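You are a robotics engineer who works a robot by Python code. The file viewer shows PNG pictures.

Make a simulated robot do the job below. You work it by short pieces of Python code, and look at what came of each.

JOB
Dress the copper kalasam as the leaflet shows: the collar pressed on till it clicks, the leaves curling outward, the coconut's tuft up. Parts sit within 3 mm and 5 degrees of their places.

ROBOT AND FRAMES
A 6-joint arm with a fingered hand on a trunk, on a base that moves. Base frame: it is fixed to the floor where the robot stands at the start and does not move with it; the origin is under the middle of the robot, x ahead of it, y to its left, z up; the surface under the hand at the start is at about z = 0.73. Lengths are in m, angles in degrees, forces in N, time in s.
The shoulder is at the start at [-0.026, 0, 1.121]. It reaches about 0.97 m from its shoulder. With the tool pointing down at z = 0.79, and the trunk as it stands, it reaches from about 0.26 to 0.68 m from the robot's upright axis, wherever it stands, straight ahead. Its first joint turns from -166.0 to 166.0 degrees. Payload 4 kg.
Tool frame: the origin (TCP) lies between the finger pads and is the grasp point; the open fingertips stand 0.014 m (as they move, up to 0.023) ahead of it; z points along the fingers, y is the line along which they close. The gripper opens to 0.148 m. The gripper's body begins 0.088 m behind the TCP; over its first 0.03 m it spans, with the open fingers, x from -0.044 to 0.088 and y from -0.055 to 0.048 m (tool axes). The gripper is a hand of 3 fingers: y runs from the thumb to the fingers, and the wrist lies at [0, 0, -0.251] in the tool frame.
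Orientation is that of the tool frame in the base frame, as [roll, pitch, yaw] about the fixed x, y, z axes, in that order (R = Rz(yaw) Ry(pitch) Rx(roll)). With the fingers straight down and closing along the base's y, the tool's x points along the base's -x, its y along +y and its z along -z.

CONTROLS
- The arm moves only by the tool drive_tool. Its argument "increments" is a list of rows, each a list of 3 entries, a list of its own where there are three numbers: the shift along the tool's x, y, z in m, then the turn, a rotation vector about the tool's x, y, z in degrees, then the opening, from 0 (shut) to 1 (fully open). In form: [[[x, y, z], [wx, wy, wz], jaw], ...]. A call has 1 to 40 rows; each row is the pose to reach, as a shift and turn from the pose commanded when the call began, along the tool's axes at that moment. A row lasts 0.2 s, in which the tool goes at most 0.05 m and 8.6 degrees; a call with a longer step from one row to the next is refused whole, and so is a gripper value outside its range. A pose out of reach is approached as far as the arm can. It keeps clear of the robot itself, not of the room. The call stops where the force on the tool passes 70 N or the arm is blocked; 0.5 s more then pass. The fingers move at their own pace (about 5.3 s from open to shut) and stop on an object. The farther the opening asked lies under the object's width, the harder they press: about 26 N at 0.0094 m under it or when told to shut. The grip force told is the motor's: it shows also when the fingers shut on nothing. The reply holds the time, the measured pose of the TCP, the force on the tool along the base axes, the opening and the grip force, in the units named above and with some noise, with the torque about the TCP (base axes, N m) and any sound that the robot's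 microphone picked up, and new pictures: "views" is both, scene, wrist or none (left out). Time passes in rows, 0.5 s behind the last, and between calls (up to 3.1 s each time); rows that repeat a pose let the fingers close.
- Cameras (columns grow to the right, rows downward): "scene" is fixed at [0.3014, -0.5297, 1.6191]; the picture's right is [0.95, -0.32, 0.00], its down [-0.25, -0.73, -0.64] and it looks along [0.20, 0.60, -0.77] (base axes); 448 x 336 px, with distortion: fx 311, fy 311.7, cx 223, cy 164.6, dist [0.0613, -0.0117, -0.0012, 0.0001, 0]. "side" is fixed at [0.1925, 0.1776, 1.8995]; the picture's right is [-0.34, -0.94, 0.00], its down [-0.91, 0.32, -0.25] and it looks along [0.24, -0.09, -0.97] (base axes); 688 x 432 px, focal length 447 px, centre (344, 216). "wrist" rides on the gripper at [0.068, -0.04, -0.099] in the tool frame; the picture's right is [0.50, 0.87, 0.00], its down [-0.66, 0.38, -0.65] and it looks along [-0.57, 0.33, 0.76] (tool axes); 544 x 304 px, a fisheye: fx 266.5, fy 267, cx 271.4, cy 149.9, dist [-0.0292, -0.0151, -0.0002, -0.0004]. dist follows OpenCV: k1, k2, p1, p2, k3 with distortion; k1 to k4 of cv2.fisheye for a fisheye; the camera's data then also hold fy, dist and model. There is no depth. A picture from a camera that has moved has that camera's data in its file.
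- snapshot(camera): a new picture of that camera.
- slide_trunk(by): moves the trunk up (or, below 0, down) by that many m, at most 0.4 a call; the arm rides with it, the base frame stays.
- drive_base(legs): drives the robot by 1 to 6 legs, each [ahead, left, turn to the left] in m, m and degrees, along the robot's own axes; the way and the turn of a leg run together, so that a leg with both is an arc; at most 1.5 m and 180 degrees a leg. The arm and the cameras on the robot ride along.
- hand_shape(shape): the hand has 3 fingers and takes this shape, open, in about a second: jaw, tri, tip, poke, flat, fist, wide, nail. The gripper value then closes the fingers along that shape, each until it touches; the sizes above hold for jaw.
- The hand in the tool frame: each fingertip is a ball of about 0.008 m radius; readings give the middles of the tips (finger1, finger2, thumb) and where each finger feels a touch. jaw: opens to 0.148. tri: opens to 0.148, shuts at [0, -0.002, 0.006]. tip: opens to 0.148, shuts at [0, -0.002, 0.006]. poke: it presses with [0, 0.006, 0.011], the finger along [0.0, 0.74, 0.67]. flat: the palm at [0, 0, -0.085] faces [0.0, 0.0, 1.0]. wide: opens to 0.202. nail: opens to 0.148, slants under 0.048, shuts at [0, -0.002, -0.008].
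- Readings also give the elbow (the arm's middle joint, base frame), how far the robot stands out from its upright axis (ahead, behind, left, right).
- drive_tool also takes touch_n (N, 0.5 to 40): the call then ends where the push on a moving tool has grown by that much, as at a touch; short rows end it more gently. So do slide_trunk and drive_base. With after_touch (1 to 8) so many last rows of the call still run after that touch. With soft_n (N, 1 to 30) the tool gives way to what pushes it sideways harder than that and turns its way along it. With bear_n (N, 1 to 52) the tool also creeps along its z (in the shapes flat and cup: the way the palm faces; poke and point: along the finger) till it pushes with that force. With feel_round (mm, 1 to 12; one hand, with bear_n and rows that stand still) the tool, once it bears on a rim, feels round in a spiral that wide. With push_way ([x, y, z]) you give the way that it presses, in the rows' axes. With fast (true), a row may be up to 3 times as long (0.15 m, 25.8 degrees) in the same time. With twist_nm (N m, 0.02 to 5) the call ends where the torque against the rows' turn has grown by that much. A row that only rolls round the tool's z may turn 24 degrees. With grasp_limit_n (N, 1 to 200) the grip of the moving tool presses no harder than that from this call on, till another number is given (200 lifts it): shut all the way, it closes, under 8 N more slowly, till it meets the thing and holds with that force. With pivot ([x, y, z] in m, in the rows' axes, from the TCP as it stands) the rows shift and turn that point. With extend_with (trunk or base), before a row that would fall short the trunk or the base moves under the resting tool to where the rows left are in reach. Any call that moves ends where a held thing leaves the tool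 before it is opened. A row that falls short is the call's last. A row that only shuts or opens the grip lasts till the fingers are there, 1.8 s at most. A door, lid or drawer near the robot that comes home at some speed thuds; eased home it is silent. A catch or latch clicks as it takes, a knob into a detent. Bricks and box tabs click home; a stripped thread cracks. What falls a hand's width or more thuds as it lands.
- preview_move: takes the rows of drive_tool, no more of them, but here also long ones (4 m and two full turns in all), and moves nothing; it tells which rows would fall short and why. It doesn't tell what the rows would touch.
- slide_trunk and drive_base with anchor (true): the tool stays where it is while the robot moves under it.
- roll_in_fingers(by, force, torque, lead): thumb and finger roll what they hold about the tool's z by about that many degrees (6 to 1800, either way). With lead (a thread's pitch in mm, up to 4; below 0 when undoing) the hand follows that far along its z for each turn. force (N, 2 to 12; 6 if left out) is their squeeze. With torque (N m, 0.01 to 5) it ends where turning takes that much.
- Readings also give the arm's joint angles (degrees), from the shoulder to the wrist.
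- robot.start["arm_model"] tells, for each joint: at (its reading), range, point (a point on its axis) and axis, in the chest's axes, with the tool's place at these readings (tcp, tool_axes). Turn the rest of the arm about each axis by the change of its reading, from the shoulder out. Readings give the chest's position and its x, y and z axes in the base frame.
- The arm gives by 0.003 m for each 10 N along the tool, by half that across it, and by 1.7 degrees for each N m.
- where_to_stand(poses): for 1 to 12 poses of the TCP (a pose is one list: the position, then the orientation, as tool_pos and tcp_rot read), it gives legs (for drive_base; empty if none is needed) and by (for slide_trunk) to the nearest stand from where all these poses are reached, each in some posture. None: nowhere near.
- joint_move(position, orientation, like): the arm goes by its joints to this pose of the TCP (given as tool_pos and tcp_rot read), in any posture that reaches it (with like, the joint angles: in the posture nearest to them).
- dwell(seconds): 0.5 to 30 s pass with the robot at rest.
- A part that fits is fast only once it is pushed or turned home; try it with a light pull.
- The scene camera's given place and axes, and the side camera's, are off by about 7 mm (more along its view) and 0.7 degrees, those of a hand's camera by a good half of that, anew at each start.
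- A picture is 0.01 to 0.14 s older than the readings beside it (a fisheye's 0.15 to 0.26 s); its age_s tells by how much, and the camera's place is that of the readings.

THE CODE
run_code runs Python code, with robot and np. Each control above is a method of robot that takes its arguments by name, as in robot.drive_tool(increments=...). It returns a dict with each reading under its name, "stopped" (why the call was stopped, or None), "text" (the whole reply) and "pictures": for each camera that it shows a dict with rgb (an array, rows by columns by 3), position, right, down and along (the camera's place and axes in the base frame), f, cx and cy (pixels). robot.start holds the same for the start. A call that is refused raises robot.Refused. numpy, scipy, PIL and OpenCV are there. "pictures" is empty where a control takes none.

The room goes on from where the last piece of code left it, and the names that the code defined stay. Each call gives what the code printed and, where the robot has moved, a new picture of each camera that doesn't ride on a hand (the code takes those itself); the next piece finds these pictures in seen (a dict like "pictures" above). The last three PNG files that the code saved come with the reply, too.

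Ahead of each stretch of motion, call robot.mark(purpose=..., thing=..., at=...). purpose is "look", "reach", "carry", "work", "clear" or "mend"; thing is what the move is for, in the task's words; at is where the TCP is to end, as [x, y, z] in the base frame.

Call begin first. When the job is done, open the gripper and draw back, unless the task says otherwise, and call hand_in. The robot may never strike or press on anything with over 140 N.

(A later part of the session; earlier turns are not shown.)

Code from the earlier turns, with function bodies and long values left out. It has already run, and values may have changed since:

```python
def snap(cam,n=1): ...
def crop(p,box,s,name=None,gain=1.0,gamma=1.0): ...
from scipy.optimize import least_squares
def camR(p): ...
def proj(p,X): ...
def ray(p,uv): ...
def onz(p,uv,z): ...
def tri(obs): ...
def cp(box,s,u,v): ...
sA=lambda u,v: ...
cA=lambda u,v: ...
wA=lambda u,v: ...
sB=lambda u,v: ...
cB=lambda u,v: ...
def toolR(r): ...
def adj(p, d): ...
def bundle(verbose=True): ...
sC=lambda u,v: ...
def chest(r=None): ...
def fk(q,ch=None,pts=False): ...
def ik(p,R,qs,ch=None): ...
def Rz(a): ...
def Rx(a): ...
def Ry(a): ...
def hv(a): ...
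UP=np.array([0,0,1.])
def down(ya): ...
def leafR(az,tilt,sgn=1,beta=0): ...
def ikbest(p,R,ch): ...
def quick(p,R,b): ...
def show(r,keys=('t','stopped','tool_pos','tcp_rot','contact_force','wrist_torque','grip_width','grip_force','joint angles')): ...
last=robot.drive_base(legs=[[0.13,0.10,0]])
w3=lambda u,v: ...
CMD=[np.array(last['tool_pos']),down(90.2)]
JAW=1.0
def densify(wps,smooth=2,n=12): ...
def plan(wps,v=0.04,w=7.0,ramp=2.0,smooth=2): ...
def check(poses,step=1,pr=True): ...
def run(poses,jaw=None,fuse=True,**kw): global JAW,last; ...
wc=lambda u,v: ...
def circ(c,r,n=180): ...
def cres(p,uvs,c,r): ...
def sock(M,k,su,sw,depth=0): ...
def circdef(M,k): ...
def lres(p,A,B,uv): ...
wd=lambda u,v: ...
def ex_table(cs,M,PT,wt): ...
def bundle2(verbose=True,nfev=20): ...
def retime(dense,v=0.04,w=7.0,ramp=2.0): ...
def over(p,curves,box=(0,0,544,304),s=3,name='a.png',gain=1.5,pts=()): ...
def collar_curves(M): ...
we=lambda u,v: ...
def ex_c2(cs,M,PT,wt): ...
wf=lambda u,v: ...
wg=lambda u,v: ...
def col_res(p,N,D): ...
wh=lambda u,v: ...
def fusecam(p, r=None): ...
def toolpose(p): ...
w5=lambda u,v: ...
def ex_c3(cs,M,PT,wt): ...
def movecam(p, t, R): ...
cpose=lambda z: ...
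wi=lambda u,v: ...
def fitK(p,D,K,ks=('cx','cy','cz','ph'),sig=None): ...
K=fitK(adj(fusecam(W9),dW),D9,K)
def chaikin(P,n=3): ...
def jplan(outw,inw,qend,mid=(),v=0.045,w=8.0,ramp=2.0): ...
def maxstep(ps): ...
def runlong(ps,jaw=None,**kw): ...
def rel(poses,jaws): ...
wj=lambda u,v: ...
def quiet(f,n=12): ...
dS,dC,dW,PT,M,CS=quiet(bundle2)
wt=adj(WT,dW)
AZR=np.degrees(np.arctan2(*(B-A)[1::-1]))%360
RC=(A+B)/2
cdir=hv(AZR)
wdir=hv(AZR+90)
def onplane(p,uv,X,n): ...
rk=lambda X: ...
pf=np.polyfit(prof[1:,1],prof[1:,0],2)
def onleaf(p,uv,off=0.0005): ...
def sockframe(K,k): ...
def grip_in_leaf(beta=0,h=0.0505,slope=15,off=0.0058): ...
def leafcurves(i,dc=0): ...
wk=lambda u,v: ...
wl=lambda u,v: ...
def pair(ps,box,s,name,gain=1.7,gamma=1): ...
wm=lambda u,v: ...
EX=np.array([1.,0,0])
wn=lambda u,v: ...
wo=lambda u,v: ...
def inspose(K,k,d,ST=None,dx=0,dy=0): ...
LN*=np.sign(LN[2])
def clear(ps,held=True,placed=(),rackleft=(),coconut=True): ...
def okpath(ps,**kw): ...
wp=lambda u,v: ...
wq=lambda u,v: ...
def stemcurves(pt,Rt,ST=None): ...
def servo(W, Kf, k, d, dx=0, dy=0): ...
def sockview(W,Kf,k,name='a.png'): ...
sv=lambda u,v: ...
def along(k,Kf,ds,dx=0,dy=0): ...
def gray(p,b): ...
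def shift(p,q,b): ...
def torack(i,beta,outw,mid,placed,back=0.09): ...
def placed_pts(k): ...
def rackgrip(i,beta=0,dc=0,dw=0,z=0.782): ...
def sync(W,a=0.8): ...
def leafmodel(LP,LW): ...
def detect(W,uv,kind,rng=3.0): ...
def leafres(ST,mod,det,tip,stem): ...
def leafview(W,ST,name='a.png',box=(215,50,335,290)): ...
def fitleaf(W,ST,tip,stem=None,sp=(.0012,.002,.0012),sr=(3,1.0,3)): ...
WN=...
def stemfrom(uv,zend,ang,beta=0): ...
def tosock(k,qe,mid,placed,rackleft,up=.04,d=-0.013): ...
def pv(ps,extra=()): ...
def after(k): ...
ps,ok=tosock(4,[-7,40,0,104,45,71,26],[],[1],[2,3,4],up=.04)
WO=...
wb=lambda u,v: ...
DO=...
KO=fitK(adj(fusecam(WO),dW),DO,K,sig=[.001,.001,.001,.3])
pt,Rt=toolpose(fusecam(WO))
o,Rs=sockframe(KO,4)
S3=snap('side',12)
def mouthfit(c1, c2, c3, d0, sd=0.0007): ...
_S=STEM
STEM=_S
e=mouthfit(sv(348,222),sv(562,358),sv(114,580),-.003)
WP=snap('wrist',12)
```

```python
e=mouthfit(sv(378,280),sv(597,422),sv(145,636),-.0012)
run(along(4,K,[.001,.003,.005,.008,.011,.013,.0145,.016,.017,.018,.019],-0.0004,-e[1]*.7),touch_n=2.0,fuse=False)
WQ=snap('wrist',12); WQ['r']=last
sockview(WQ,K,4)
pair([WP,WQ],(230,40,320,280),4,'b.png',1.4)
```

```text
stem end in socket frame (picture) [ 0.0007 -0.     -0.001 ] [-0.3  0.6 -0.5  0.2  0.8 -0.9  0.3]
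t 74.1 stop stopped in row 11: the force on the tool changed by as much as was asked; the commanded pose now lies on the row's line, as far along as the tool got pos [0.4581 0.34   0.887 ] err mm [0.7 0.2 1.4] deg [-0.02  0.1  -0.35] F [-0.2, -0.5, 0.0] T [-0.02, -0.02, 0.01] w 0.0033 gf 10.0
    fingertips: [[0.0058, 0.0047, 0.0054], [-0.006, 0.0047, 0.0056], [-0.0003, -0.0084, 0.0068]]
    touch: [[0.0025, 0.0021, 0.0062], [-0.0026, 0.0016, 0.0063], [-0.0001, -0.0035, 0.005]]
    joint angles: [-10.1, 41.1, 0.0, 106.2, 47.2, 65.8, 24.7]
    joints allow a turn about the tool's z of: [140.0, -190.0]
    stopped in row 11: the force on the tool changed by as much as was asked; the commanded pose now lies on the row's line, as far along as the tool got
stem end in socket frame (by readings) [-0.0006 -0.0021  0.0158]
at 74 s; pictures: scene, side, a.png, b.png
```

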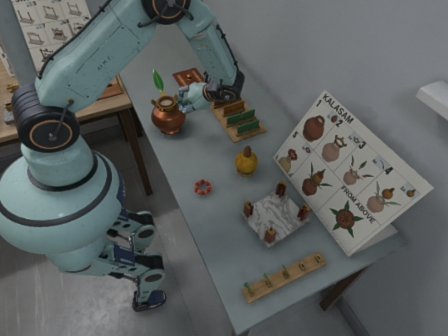

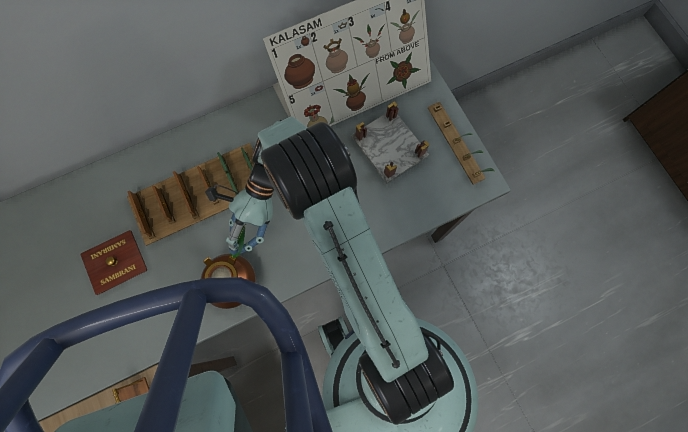

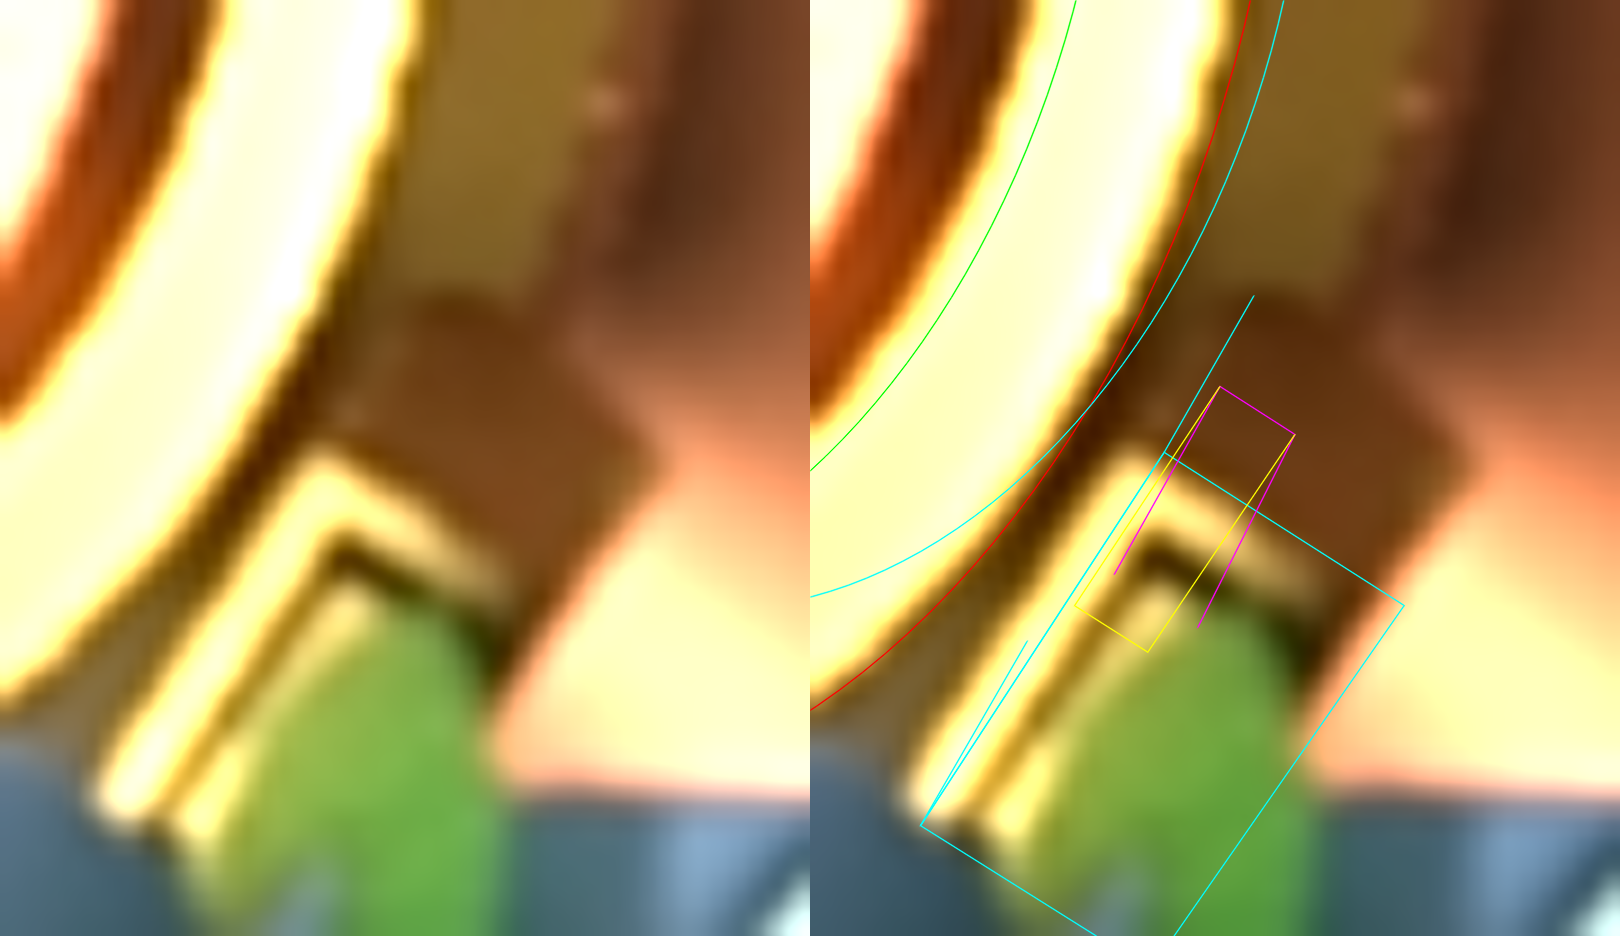

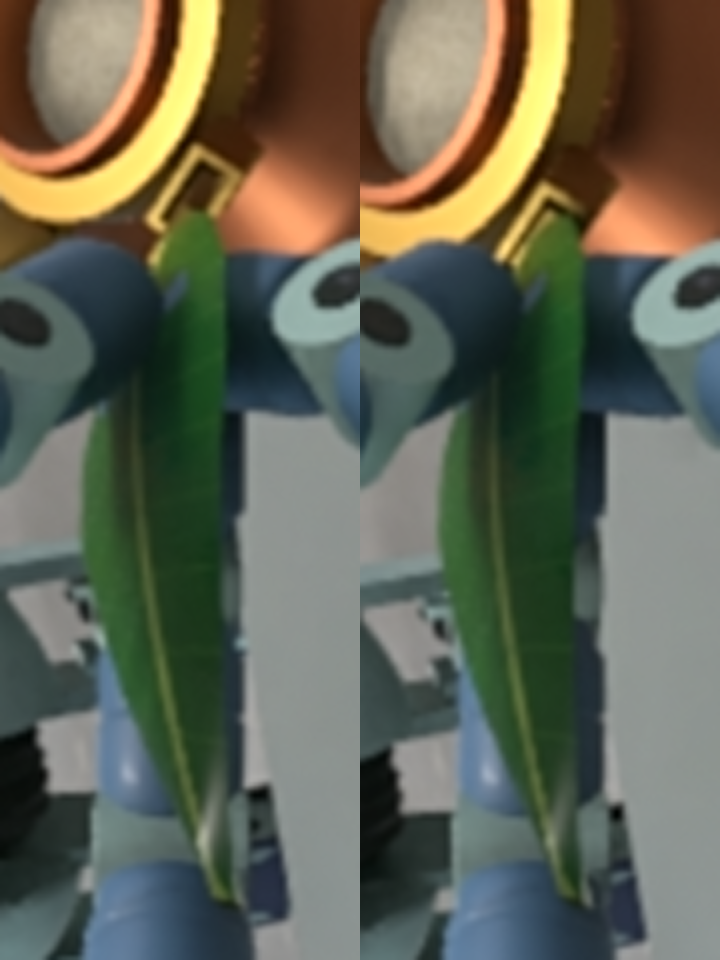

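```python
for z in (0.782,0.775,0.772):
    sl=np.degrees(np.arctan(np.polyval(np.polyder(pf),z)))
    for beta in (0,4,8):
        R_=Ry(-beta)@Rx(-(sl-1.5)); L=z-0.7376; ST=dict(p=np.array([0,-.0013,.0055])+Ry(-beta)@np.array([0,3.4*L*L,L]),R=R_)
        out=[ik(*inspose(K,0,d,ST),[-35,71,0,40,8,114,15]) for d in (0.016,-0.012,-0.025)]
        print(z,round(sl,1),beta,[(q[[3,5]].round(0).tolist(),round(e,1)) for q,e,m in out])
```

```text
0.782 14.8 0 [([47.0, 109.0], np.float64(0.0)), ([38.0, 115.0], np.float64(0.0)), ([33.0, 119.0], np.float64(0.0))]
0.782 14.8 4 [([49.0, 107.0], np.float64(0.0)), ([41.0, 113.0], np.float64(0.0)), ([36.0, 116.0], np.float64(0.0))]
0.782 14.8 8 [([51.0, 105.0], np.float64(0.0)), ([44.0, 111.0], np.float64(0.0)), ([40.0, 114.0], np.float64(0.0))]
0.775 12.4 0 [([53.0, 103.0], np.float64(0.0)), ([46.0, 109.0], np.float64(0.0)), ([42.0, 112.0], np.float64(0.0))]
0.775 12.4 4 [([55.0, 102.0], np.float64(0.0)), ([48.0, 107.0], np.float64(0.0)), ([44.0, 110.0], np.float64(0.0))]
0.775 12.4 8 [([57.0, 100.0], np.float64(0.0)), ([50.0, 105.0], np.float64(0.0)), ([47.0, 108.0], np.float64(0.0))]
0.772 11.3 0 [([55.0, 101.0], np.float64(0.0)), ([48.0, 107.0], np.float64(0.0)), ([45.0, 110.0], np.float64(0.0))]
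0.772 11.3 4 [([57.0, 100.0], np.float64(0.0)), ([51.0, 105.0], np.float64(0.0)), ([47.0, 108.0], np.float64(0.0))]
0.772 11.3 8 [([59.0, 98.0], np.float64(0.0)), ([53.0, 103.0], np.float64(0.0)), ([50.0, 106.0], np.float64(0.0))]
at 74 s; pictures: none, as the robot has not moved
```

```python
def rackgrip(i,beta=0,dc=0,dw=0,z=None):
    z=z or GZ; sl=np.degrees(np.arctan(np.polyval(np.polyder(pf),z)))
    R=leafR(AZR,sl,1,beta); X=np.r_[RC[:2],z]+cdir*(np.polyval(pf,z)+0.0019+0.055*i+dc)+wdir*dw
    return X-R@np.array([0,-0.0013,0.0055]),R
GZ=0.775
def release(backpose=None,jaw=0.35):
    b=backpose or [(CMD[0]-CMD[1][:,2]*0.08,CMD[1].copy())]
    ps=plan(b,v=0.022,ramp=1.5); Q=check(ps); assert Q[:,8].min()>1 and pv(ps)
    robot.mark(purpose='clear',thing='leaf',at=list(map(float,b[-1][0])))
    run([tuple(CMD)]+ps,jaw)
    W=snap('wrist',8); W['r']=last; return W
WR=release(); crop(WR,(150,0,380,170),5,'b.png',1.3)
ps,ok,g2=torack(2,0,[(CMD[0]+UP*0.04,CMD[1])],[],[1,4],back=0.098)
if ok:
    robot.mark(purpose='reach',thing='leaf',at=g2.tolist())
    runlong(ps,0.35)
    WS=snap('wrist',8); WS['r']=last
    over(adj(fusecam(WS),dW),leafcurves(2,.001)+leafcurves(3,.001),(200,0,400,170),6,pts=[PT['k3'],PT['k4']])
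```

```text
rows 6 max err 0.0 min margin 40.0 max dq [2. 1. 0. 2. 2. 2. 1.] end [ -4.  38.   0. 100.  41.  75.  29.] min|q6| 66.0
every row is in reach
t 76.8 stop None pos [0.4982 0.291  0.9363] err mm [ 0.1 -0.5 -0.2] deg [0. 0. 0.] F [-0.8, -0.1, 0.6] T [0.01, -0.01, 0.01] w 0.0516 gf 0.0
    fingertips: [[0.0281, 0.0172, 0.0064], [-0.0285, 0.0172, 0.0057], [-0.0003, -0.034, 0.0063]]
    joint angles: [-4.1, 37.9, 0.0, 99.9, 41.1, 75.0, 28.9]
    joints allow a turn about the tool's z of: [140.0, -200.0]
rows 20 max err 0.0 min margin 39.1 max dq [3. 2. 0. 1. 1. 3. 5.] end [ 46.  42.   0.  89.  25.  38. 109.] min|q6| 38.0
{'leaflet': 0.169, 'coco': 0.054, 'panels': 0.103, 'collar': 0.098, 'leaf1': 0.17, 'leaf4': 0.006, 'rack2': 0.017, 'rack3': 0.047, 'rack4': 0.093}
[[0.5, 0.29, 0.94], [0.56, 0.18, 0.94], [0.6, 0.04, 0.92], [0.6, -0.12, 0.91], [0.56, -0.28, 0.91]] [0.042 7.902]
every row is in reach
t 81.2 stop None pos [ 0.5574 -0.2993  0.8793] err mm [ 2.6 -0.8  3.5] deg [ 0.01 -0.04  0.57] F [0.1, 0.7, 0.4] T [0.04, -0.03, -0.01] w 0.0516 gf 0.0
    fingertips: [[0.0281, 0.0172, 0.0064], [-0.0285, 0.0172, 0.0057], [-0.0003, -0.034, 0.0063]]
    joint angles: [45.9, 42.1, 0.0, 88.4, 25.1, 39.0, 108.7]
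    joints allow a turn about the tool's z of: [60.0, -280.0]
at 81 s; pictures: scene, side, b.png, a.png
```

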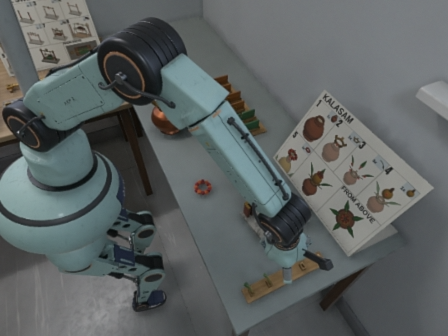

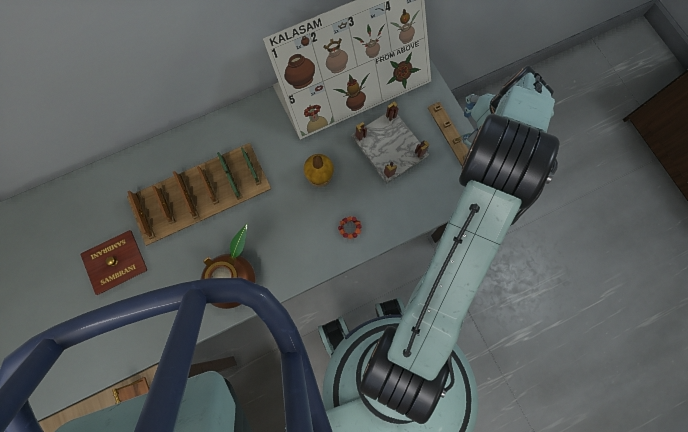

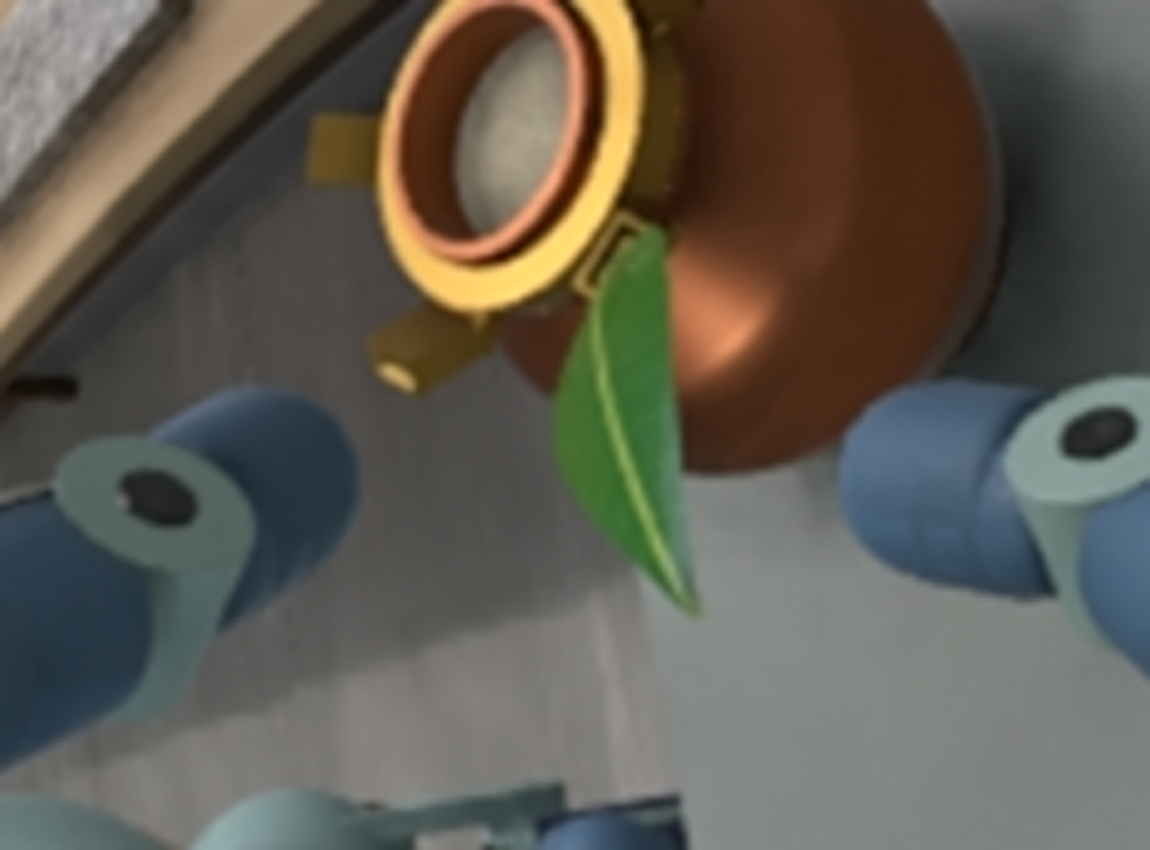

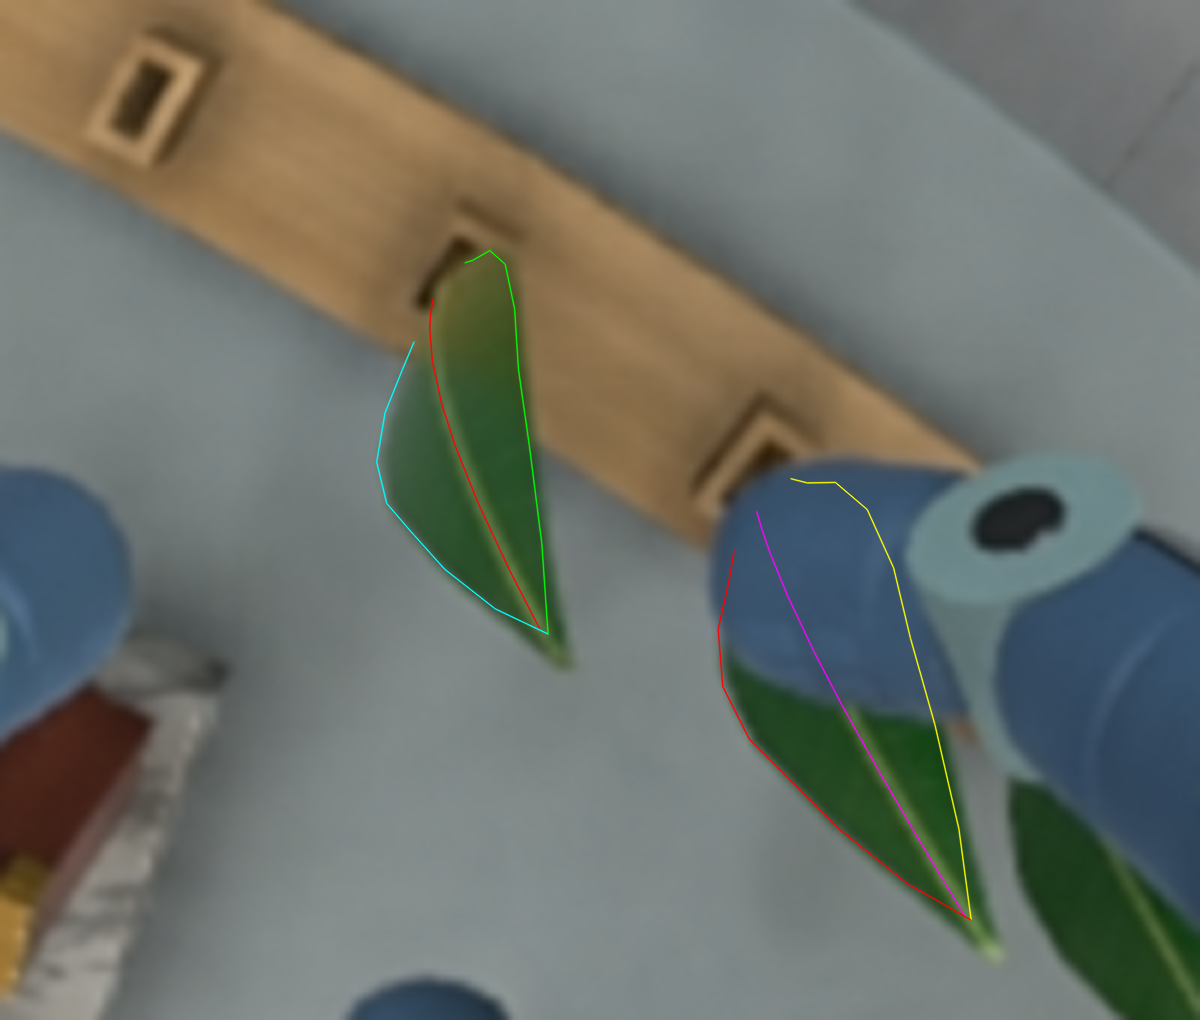

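```python
def descend(i,W,dc=0.0003,dw=0):
    g_,Rl=rackgrip(i,dc=dc,dw=dw); sync(W)
    ps=plan([(g_-Rl[:,2]*0.05,Rl),(g_,Rl)],v=0.02)
    run(ps,[0.35]*4+[0.2]*(len(ps)-4))
    W2_=snap('wrist',8); W2_['r']=last
    print('tool in rack',rk(toolpose(fusecam(W2_))[0])-[.055*i,0,0],'wanted',rk(g_)-[.055*i,0,0])
    # where the leaf should appear if the hand stood at the wanted place
    cam=movecam(wt,-Rl.T@g_,Rl.T); cam.update(rgbf=W2_['rgbf'],rgb=W2_['rgb'])
    over(cam,leafcurves(i,.001+dc),(215,50,345,304),5,'a.png',1.7)
    return W2_
WT_=descend(2,WS)
```

```text
t 83.5 stop None pos [ 0.5757 -0.2967  0.779 ] err mm [ 0.4 -0.6 -1.1] deg [ 0.02 -0.14  0.07] F [0.0, -0.8, 0.3] T [-0.02, 0.02, -0.02] w 0.0277 gf 0.1
    fingertips: [[0.0175, 0.0107, 0.0053], [-0.0195, 0.0109, 0.0058], [0.0001, -0.022, 0.0061]]
    joint angles: [43.4, 54.0, 0.0, 83.5, 29.1, 31.8, 106.4]
    joints allow a turn about the tool's z of: [60.0, -280.0]
tool in rack [-0.1031  0.0004  0.779 ] wanted [-0.103   0.      0.7801]
at 83 s; pictures: scene, side, a.png
```

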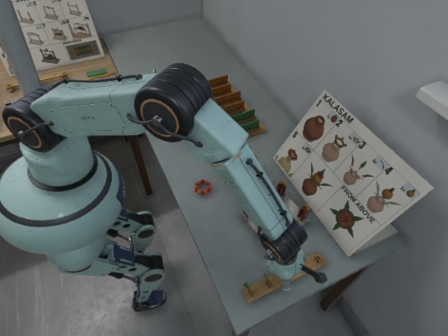

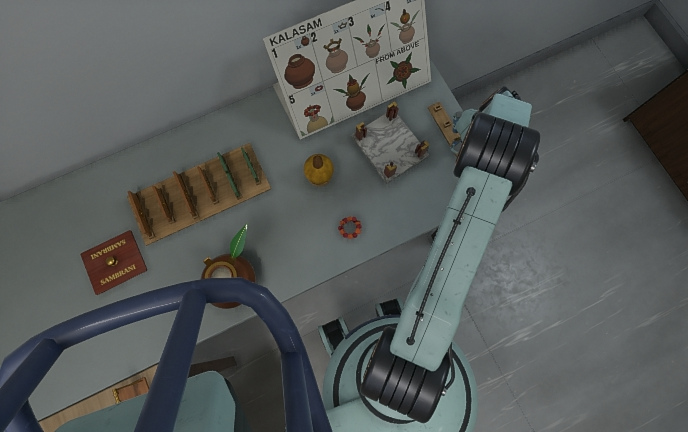

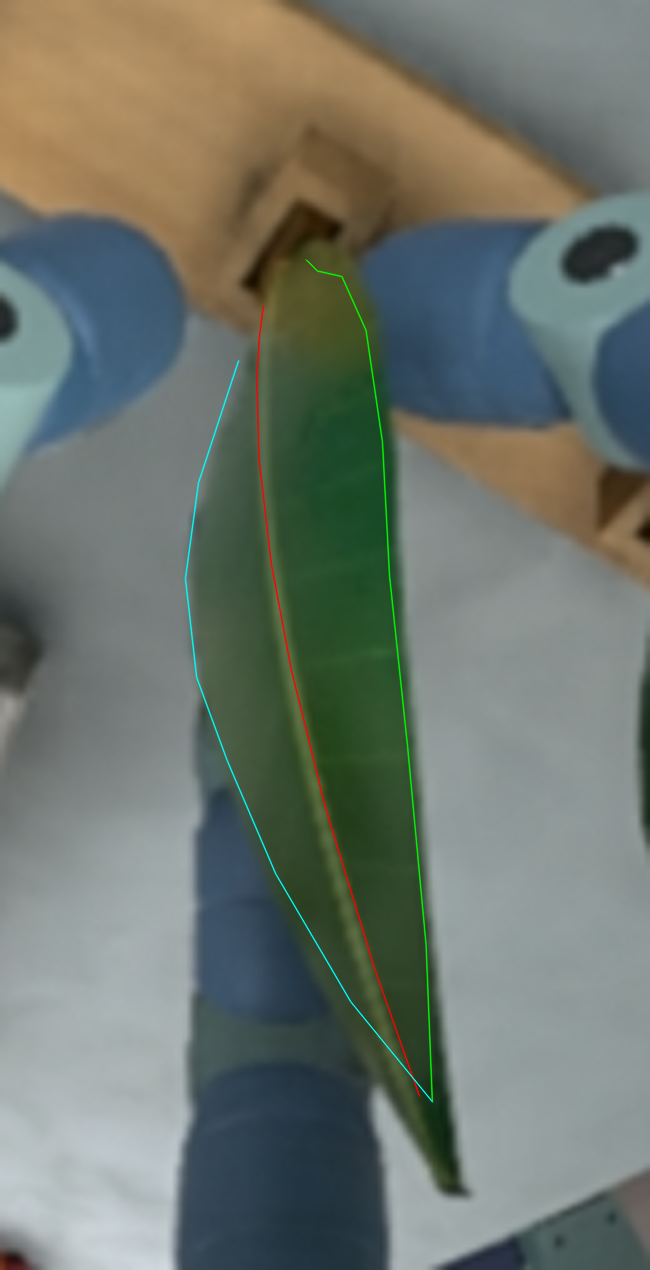

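```python
def pinch_lift(i,k,d=None):
    if d is None: run([tuple(CMD)]*2,0.0,grasp_limit_n=10)
    else: run([(CMD[0]+CMD[1]@np.array(d),CMD[1].copy())]*6,0.0,grasp_limit_n=10)
    A=snap('wrist',8); A['r']=last; print('grasp',rk(toolpose(fusecam(A))[0])-[.055*i,0,0],rk(CMD[0])-[.055*i,0,0])
    assert last['grip_force']>6 and 'touch: [[' in last['text']
    robot.mark(purpose='carry',thing='leaf',at=inspose(K,k,0.015)[0].tolist())
    run(plan([(CMD[0]+UP*0.05,CMD[1])],v=0.014))
    B=snap('wrist',12); B['r']=last
    pair([A,B],(230,60,320,304),4,'a.png'); pair([A,B],(258,60,303,112),18,'b.png',1.9); return A,B
WU,WV=pinch_lift(2,0)
```

```text
t 85.1 stop None pos [ 0.5757 -0.2966  0.779 ] err mm [ 0.2 -0.3 -0.7] deg [ 0.01 -0.08  0.04] F [0.1, 0.0, 0.7] T [0.01, 0.03, 0.01] w 0.0001 gf 10.1
    mean force: [-0.09, 0.05, 0.04]
    fingertips: [[0.0064, 0.0055, 0.0048], [-0.007, 0.0067, 0.0052], [0.0004, -0.0074, 0.006]]
    touch: [[0.0032, 0.001, 0.0058], [-0.0046, 0.0019, 0.0055], [-0.0001, -0.0024, 0.006]]
    joint angles: [43.4, 54.0, 0.0, 83.5, 29.1, 31.8, 106.4]
    joints allow a turn about the tool's z of: [60.0, -280.0]
grasp [-0.103   0.0003  0.779 ] [-0.1032  0.0004  0.7794]
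t 86.7 stop None pos [ 0.5759 -0.295   0.8305] err mm [0.3 1.4 1.1] deg [-0.09 -0.06  0.02] F [0.1, 0.3, -0.4] T [0.0, 0.01, 0.01] w 0.0001 gf 9.9
    fingertips: [[0.0064, 0.0055, 0.0048], [-0.0059, 0.0062, 0.0054], [0.0004, -0.0074, 0.006]]
    touch: [[0.0025, 0.0027, 0.0056], [-0.0054, 0.0014, 0.0061], [-0.0002, -0.0028, 0.0052]]
    joint angles: [43.8, 48.3, 0.0, 85.1, 26.3, 35.5, 109.3]
    joints allow a turn about the tool's z of: [60.0, -280.0]
at 87 s; pictures: scene, side, a.png, b.png
```

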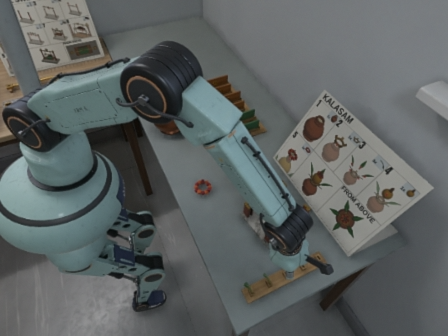

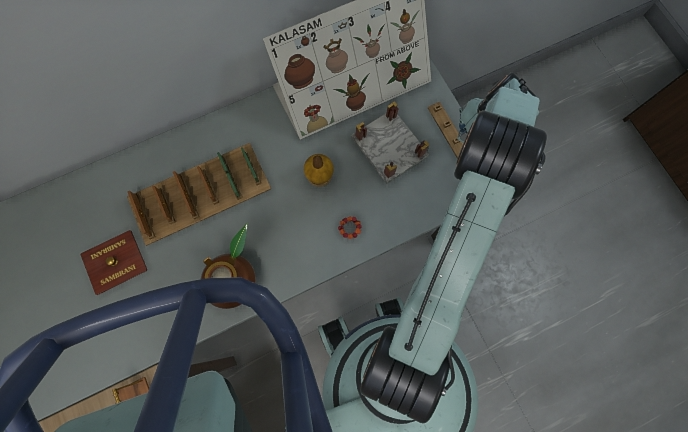

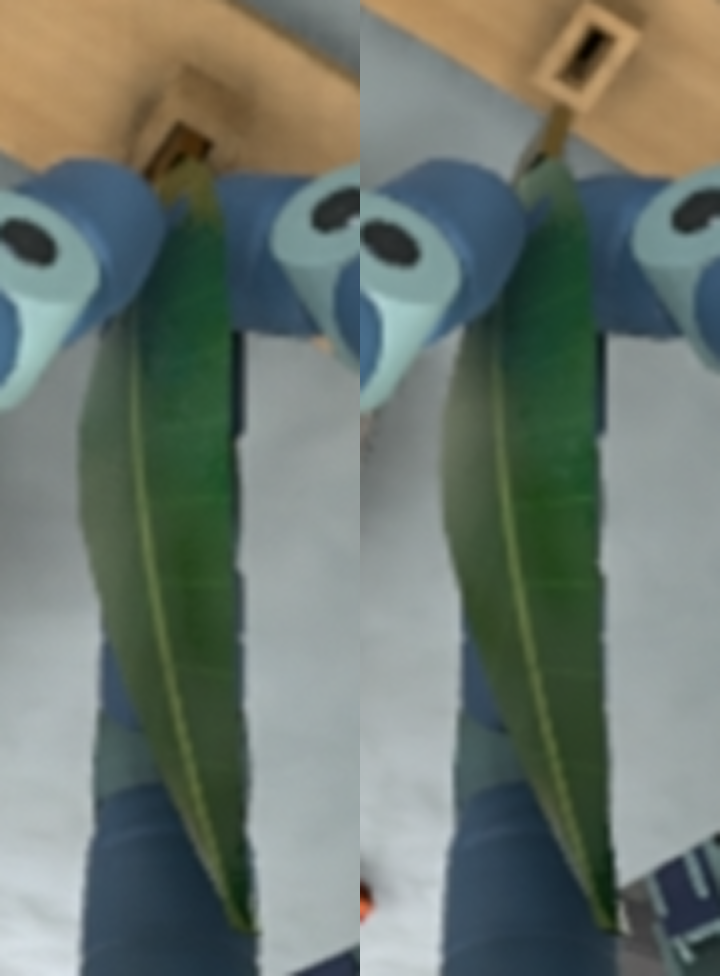

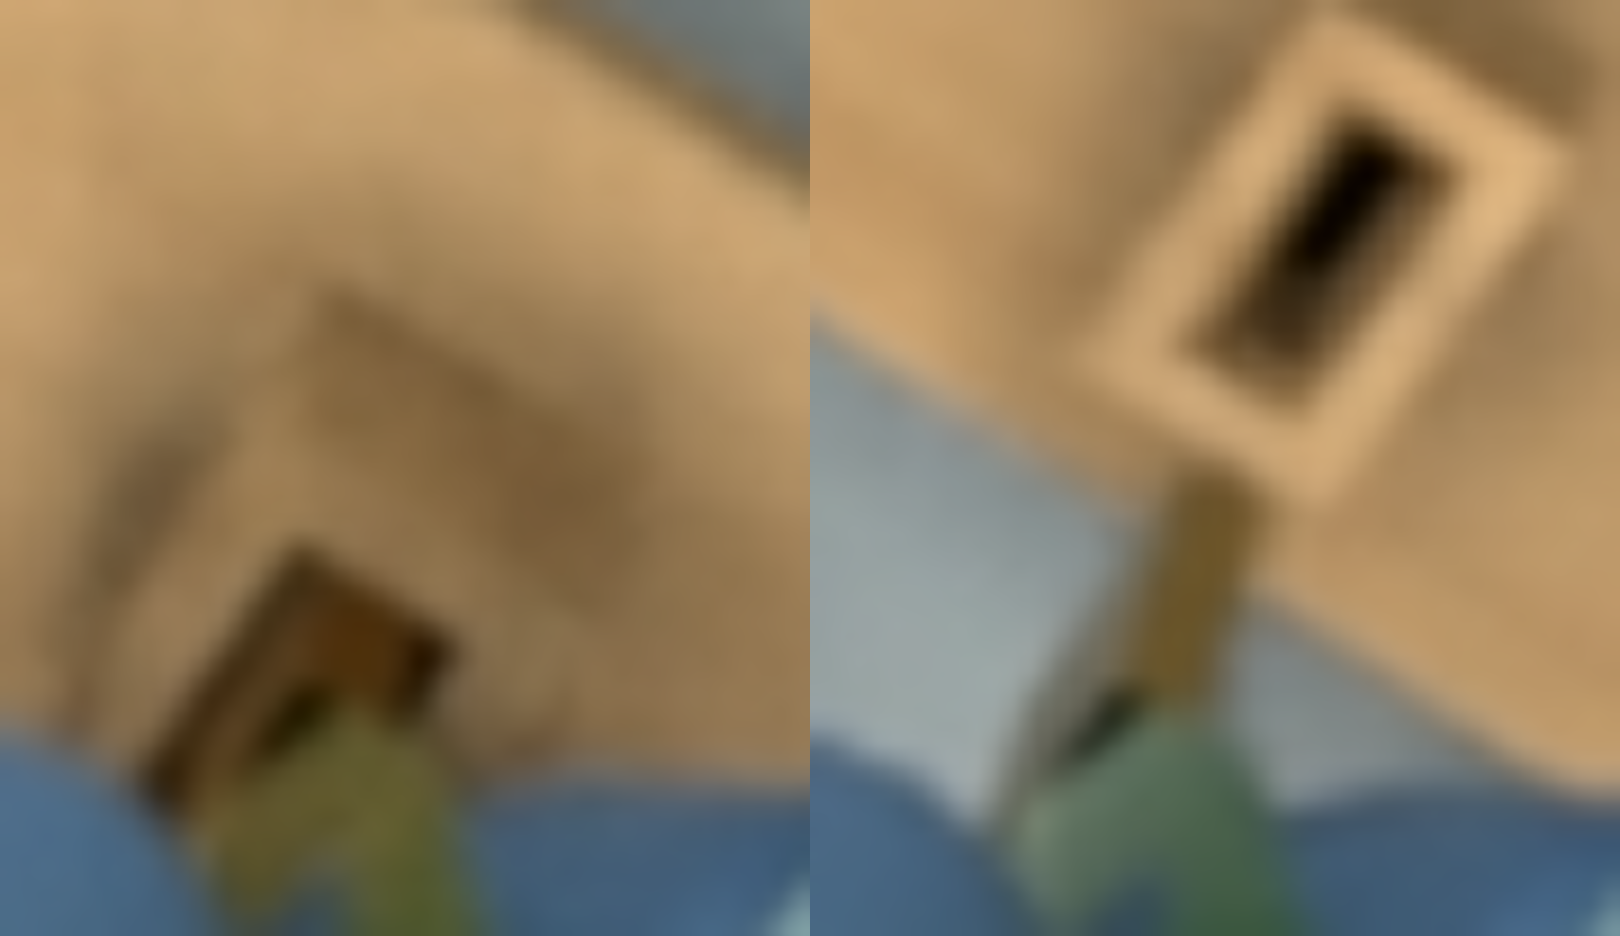

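```python
def stemauto(uv,zend,tipuv):
    p=stemfrom(uv,zend,12)['p']; t=onplane(wt,tipuv,EX*p[0],EX); ch=np.degrees(np.arctan2(t[1]-p[1],p[2]-t[2]))
    print('stem end',p,'tip',t,'length',np.linalg.norm(t-p).round(4),'stem angle',round(14.2-ch,1)); return stemfrom(uv,zend,14.2-ch)
stemauto(sv(434,408),0.0493,wn(918,1222)); stemauto(sv(447,410),0.050,cp((230,60),5,283,1028))
STEM=stemauto(sv(415,472),0.042,cp((230,60),4,252,932))
def tosock(k,qe,mid,placed,rackleft,up=.04,d=-0.012,b=-0.05):
    ps=jplan([(CMD[0]+UP*0.06,CMD[1]),(CMD[0]+UP*0.12,CMD[1])],[(inspose(K,k,b)[0]+UP*up,inspose(K,k,0)[1]),inspose(K,k,d-0.0004)],qe,mid=mid,w=8.2)+[inspose(K,k,d)]
    return ps,okpath(ps,placed=placed,rackleft=rackleft)
ps,ok=tosock(0,[-35,68,0,46,8,109,15],[[-6,36,0,80,15,78,50]],[1,4],[3,4],up=.025,b=-0.02)
if ok:
    runlong(ps)
    WW=snap('wrist',12); WW['r']=last
    sockview(WW,K,0)
    over(adj(fusecam(WW),dW),collar_curves(K),(195,0,305,120),10,'b.png',1.8)
    pair([WV,WW],(230,60,320,304),4,'c.png')
```

```text
stem end [0.0003 0.0051 0.0493] tip [ 0.0003  0.0081 -0.0601] length 0.1095 stem angle 12.6
stem end [0.0001 0.0057 0.05  ] tip [ 0.0001  0.0057 -0.0612] length 0.1112 stem angle 14.2
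stem end [0.001  0.0036 0.042 ] tip [ 0.001   0.0071 -0.0706] length 0.1126 stem angle 12.4
rows 31 max err 0.0 min margin 1.8 max dq [3. 4. 0. 4. 2. 4. 4.] end [-35.  68.   0.  43.   8. 112.  15.] min|q6| 36.0
{'leaflet': 0.117, 'coco': 0.041, 'collar': -0.006, 'leaf1': 0.043, 'leaf4': 0.041, 'rack3': 0.047, 'rack4': 0.093, 'panels': 0.088}
[[0.58, -0.3, 0.84], [0.61, -0.23, 0.94], [0.64, -0.09, 0.95], [0.65, 0.04, 0.95], [0.63, 0.17, 0.96], [0.59, 0.28, 0.96], [0.55, 0.37, 0.94], [0.49, 0.43, 0.9]] [0.044 8.008]
every row is in reach
at 87 s; pictures: scene, side
```

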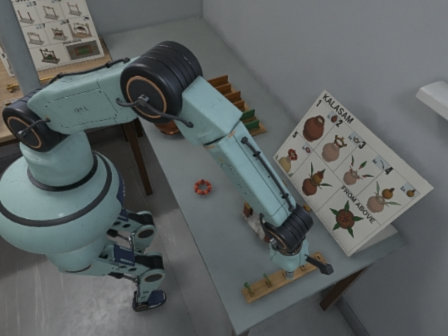

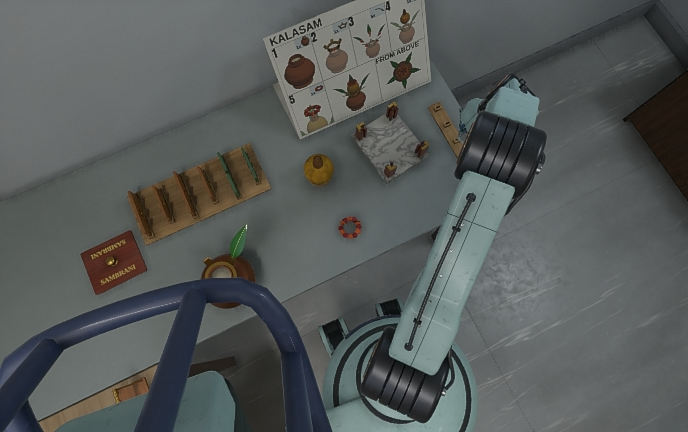

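```python
def clear(ps,held=True,placed=(),rackleft=(),coconut=True):
    out={}
    hand=[([0,0,0],.016),([0,-.05,-.045],.014),([.045,.026,-.045],.014),([-.045,.026,-.045],.014),([0,-.03,-.02],.012),([.026,.015,-.02],.012),([-.026,.015,-.02],.012),([0,0,-.11],.052),([.068,-.04,-.105],.03),([0,0,-.18],.045),([0,0,-.251],.06)]+([(STEM['p'],.005),(STEM['p']*.45,.012)] if held else [])
    pl={k:np.array(placed_pts(k)) for k in placed}; rl={i:leafcurves(i)[0] for i in rackleft}
    for p,R in ps:
        for c,r in hand:
            X=p+R@np.array(c); d={'leaflet':(X-PT['lfBL'])@LN-r}
            if coconut: d['coco']=min(np.linalg.norm(X-[.618,.097,.85])-.015,np.linalg.norm(X-[.618,.097,.785])-.045)-r
            if X[1]>-0.235 and X[0]>.48: d['panels']=X[2]-r-.795
            d['collar']=np.hypot(max(0,np.hypot(X[0]-K['cx'],X[1]-K['cy'])-.055),max(0,X[2]-.866))-r
            for k in placed: d['leaf%d'%k]=np.linalg.norm(X-pl[k],axis=1).min()-r-.014
            for i in rackleft: d['rack%d'%i]=np.linalg.norm(X-rl[i],axis=1).min()-r-.005
            for k,v in d.items(): out[k]=min(out.get(k,9),round(float(v),3))
    print(out); return out
STEM=stemfrom(sv(415,472),0.042,11.8)
ps,ok=tosock(0,[-35,68,0,46,8,109,15],[[-6,36,0,80,15,78,50]],[1,4],[3,4],up=.025,b=-0.02,d=-0.011)
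if ok:
    runlong(ps)
    WW=snap('wrist',12); WW['r']=last
    sockview(WW,K,0)
    over(adj(fusecam(WW),dW),collar_curves(K),(195,0,305,120),10,'b.png',1.8)
    pair([WV,WW],(230,60,320,304),4,'c.png')
```

```text
rows 31 max err 0.0 min margin 3.1 max dq [3. 4. 0. 4. 2. 4. 4.] end [-35.  67.   0.  45.   8. 110.  15.] min|q6| 36.0
{'leaflet': 0.12, 'coco': 0.05, 'collar': 0.001, 'leaf1': 0.046, 'leaf4': 0.046, 'rack3': 0.046, 'rack4': 0.093, 'panels': 0.09}
[[0.58, -0.3, 0.84], [0.61, -0.23, 0.94], [0.64, -0.09, 0.95], [0.65, 0.04, 0.95], [0.63, 0.17, 0.96], [0.59, 0.28, 0.96], [0.54, 0.37, 0.94], [0.49, 0.43, 0.9]] [0.044 8.007]
every row is in reach
t 93.3 stop None pos [0.4964 0.4306 0.8979] err mm [ 4.5  0.4 -3.4] deg [-0.1   0.26 -0.27] F [0.5, 0.6, 0.0] T [-0.01, 0.01, 0.04] w 0.0001 gf 9.8
    fingertips: [[0.0064, 0.0055, 0.0048], [-0.0059, 0.0062, 0.0054], [0.0004, -0.0074, 0.006]]
    touch: [[0.0038, 0.0027, 0.0062], [-0.0041, 0.0032, 0.0063], [0.0008, -0.0024, 0.0064]]
    joint angles: [-34.8, 68.5, 0.0, 41.7, 7.7, 111.8, 14.9]
    joints allow a turn about the tool's z of: [150.0, -180.0]
stem end in socket frame (by readings) [-0.0011  0.0042 -0.0112]
at 93 s; pictures: scene, side, a.png, b.png, c.png
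```

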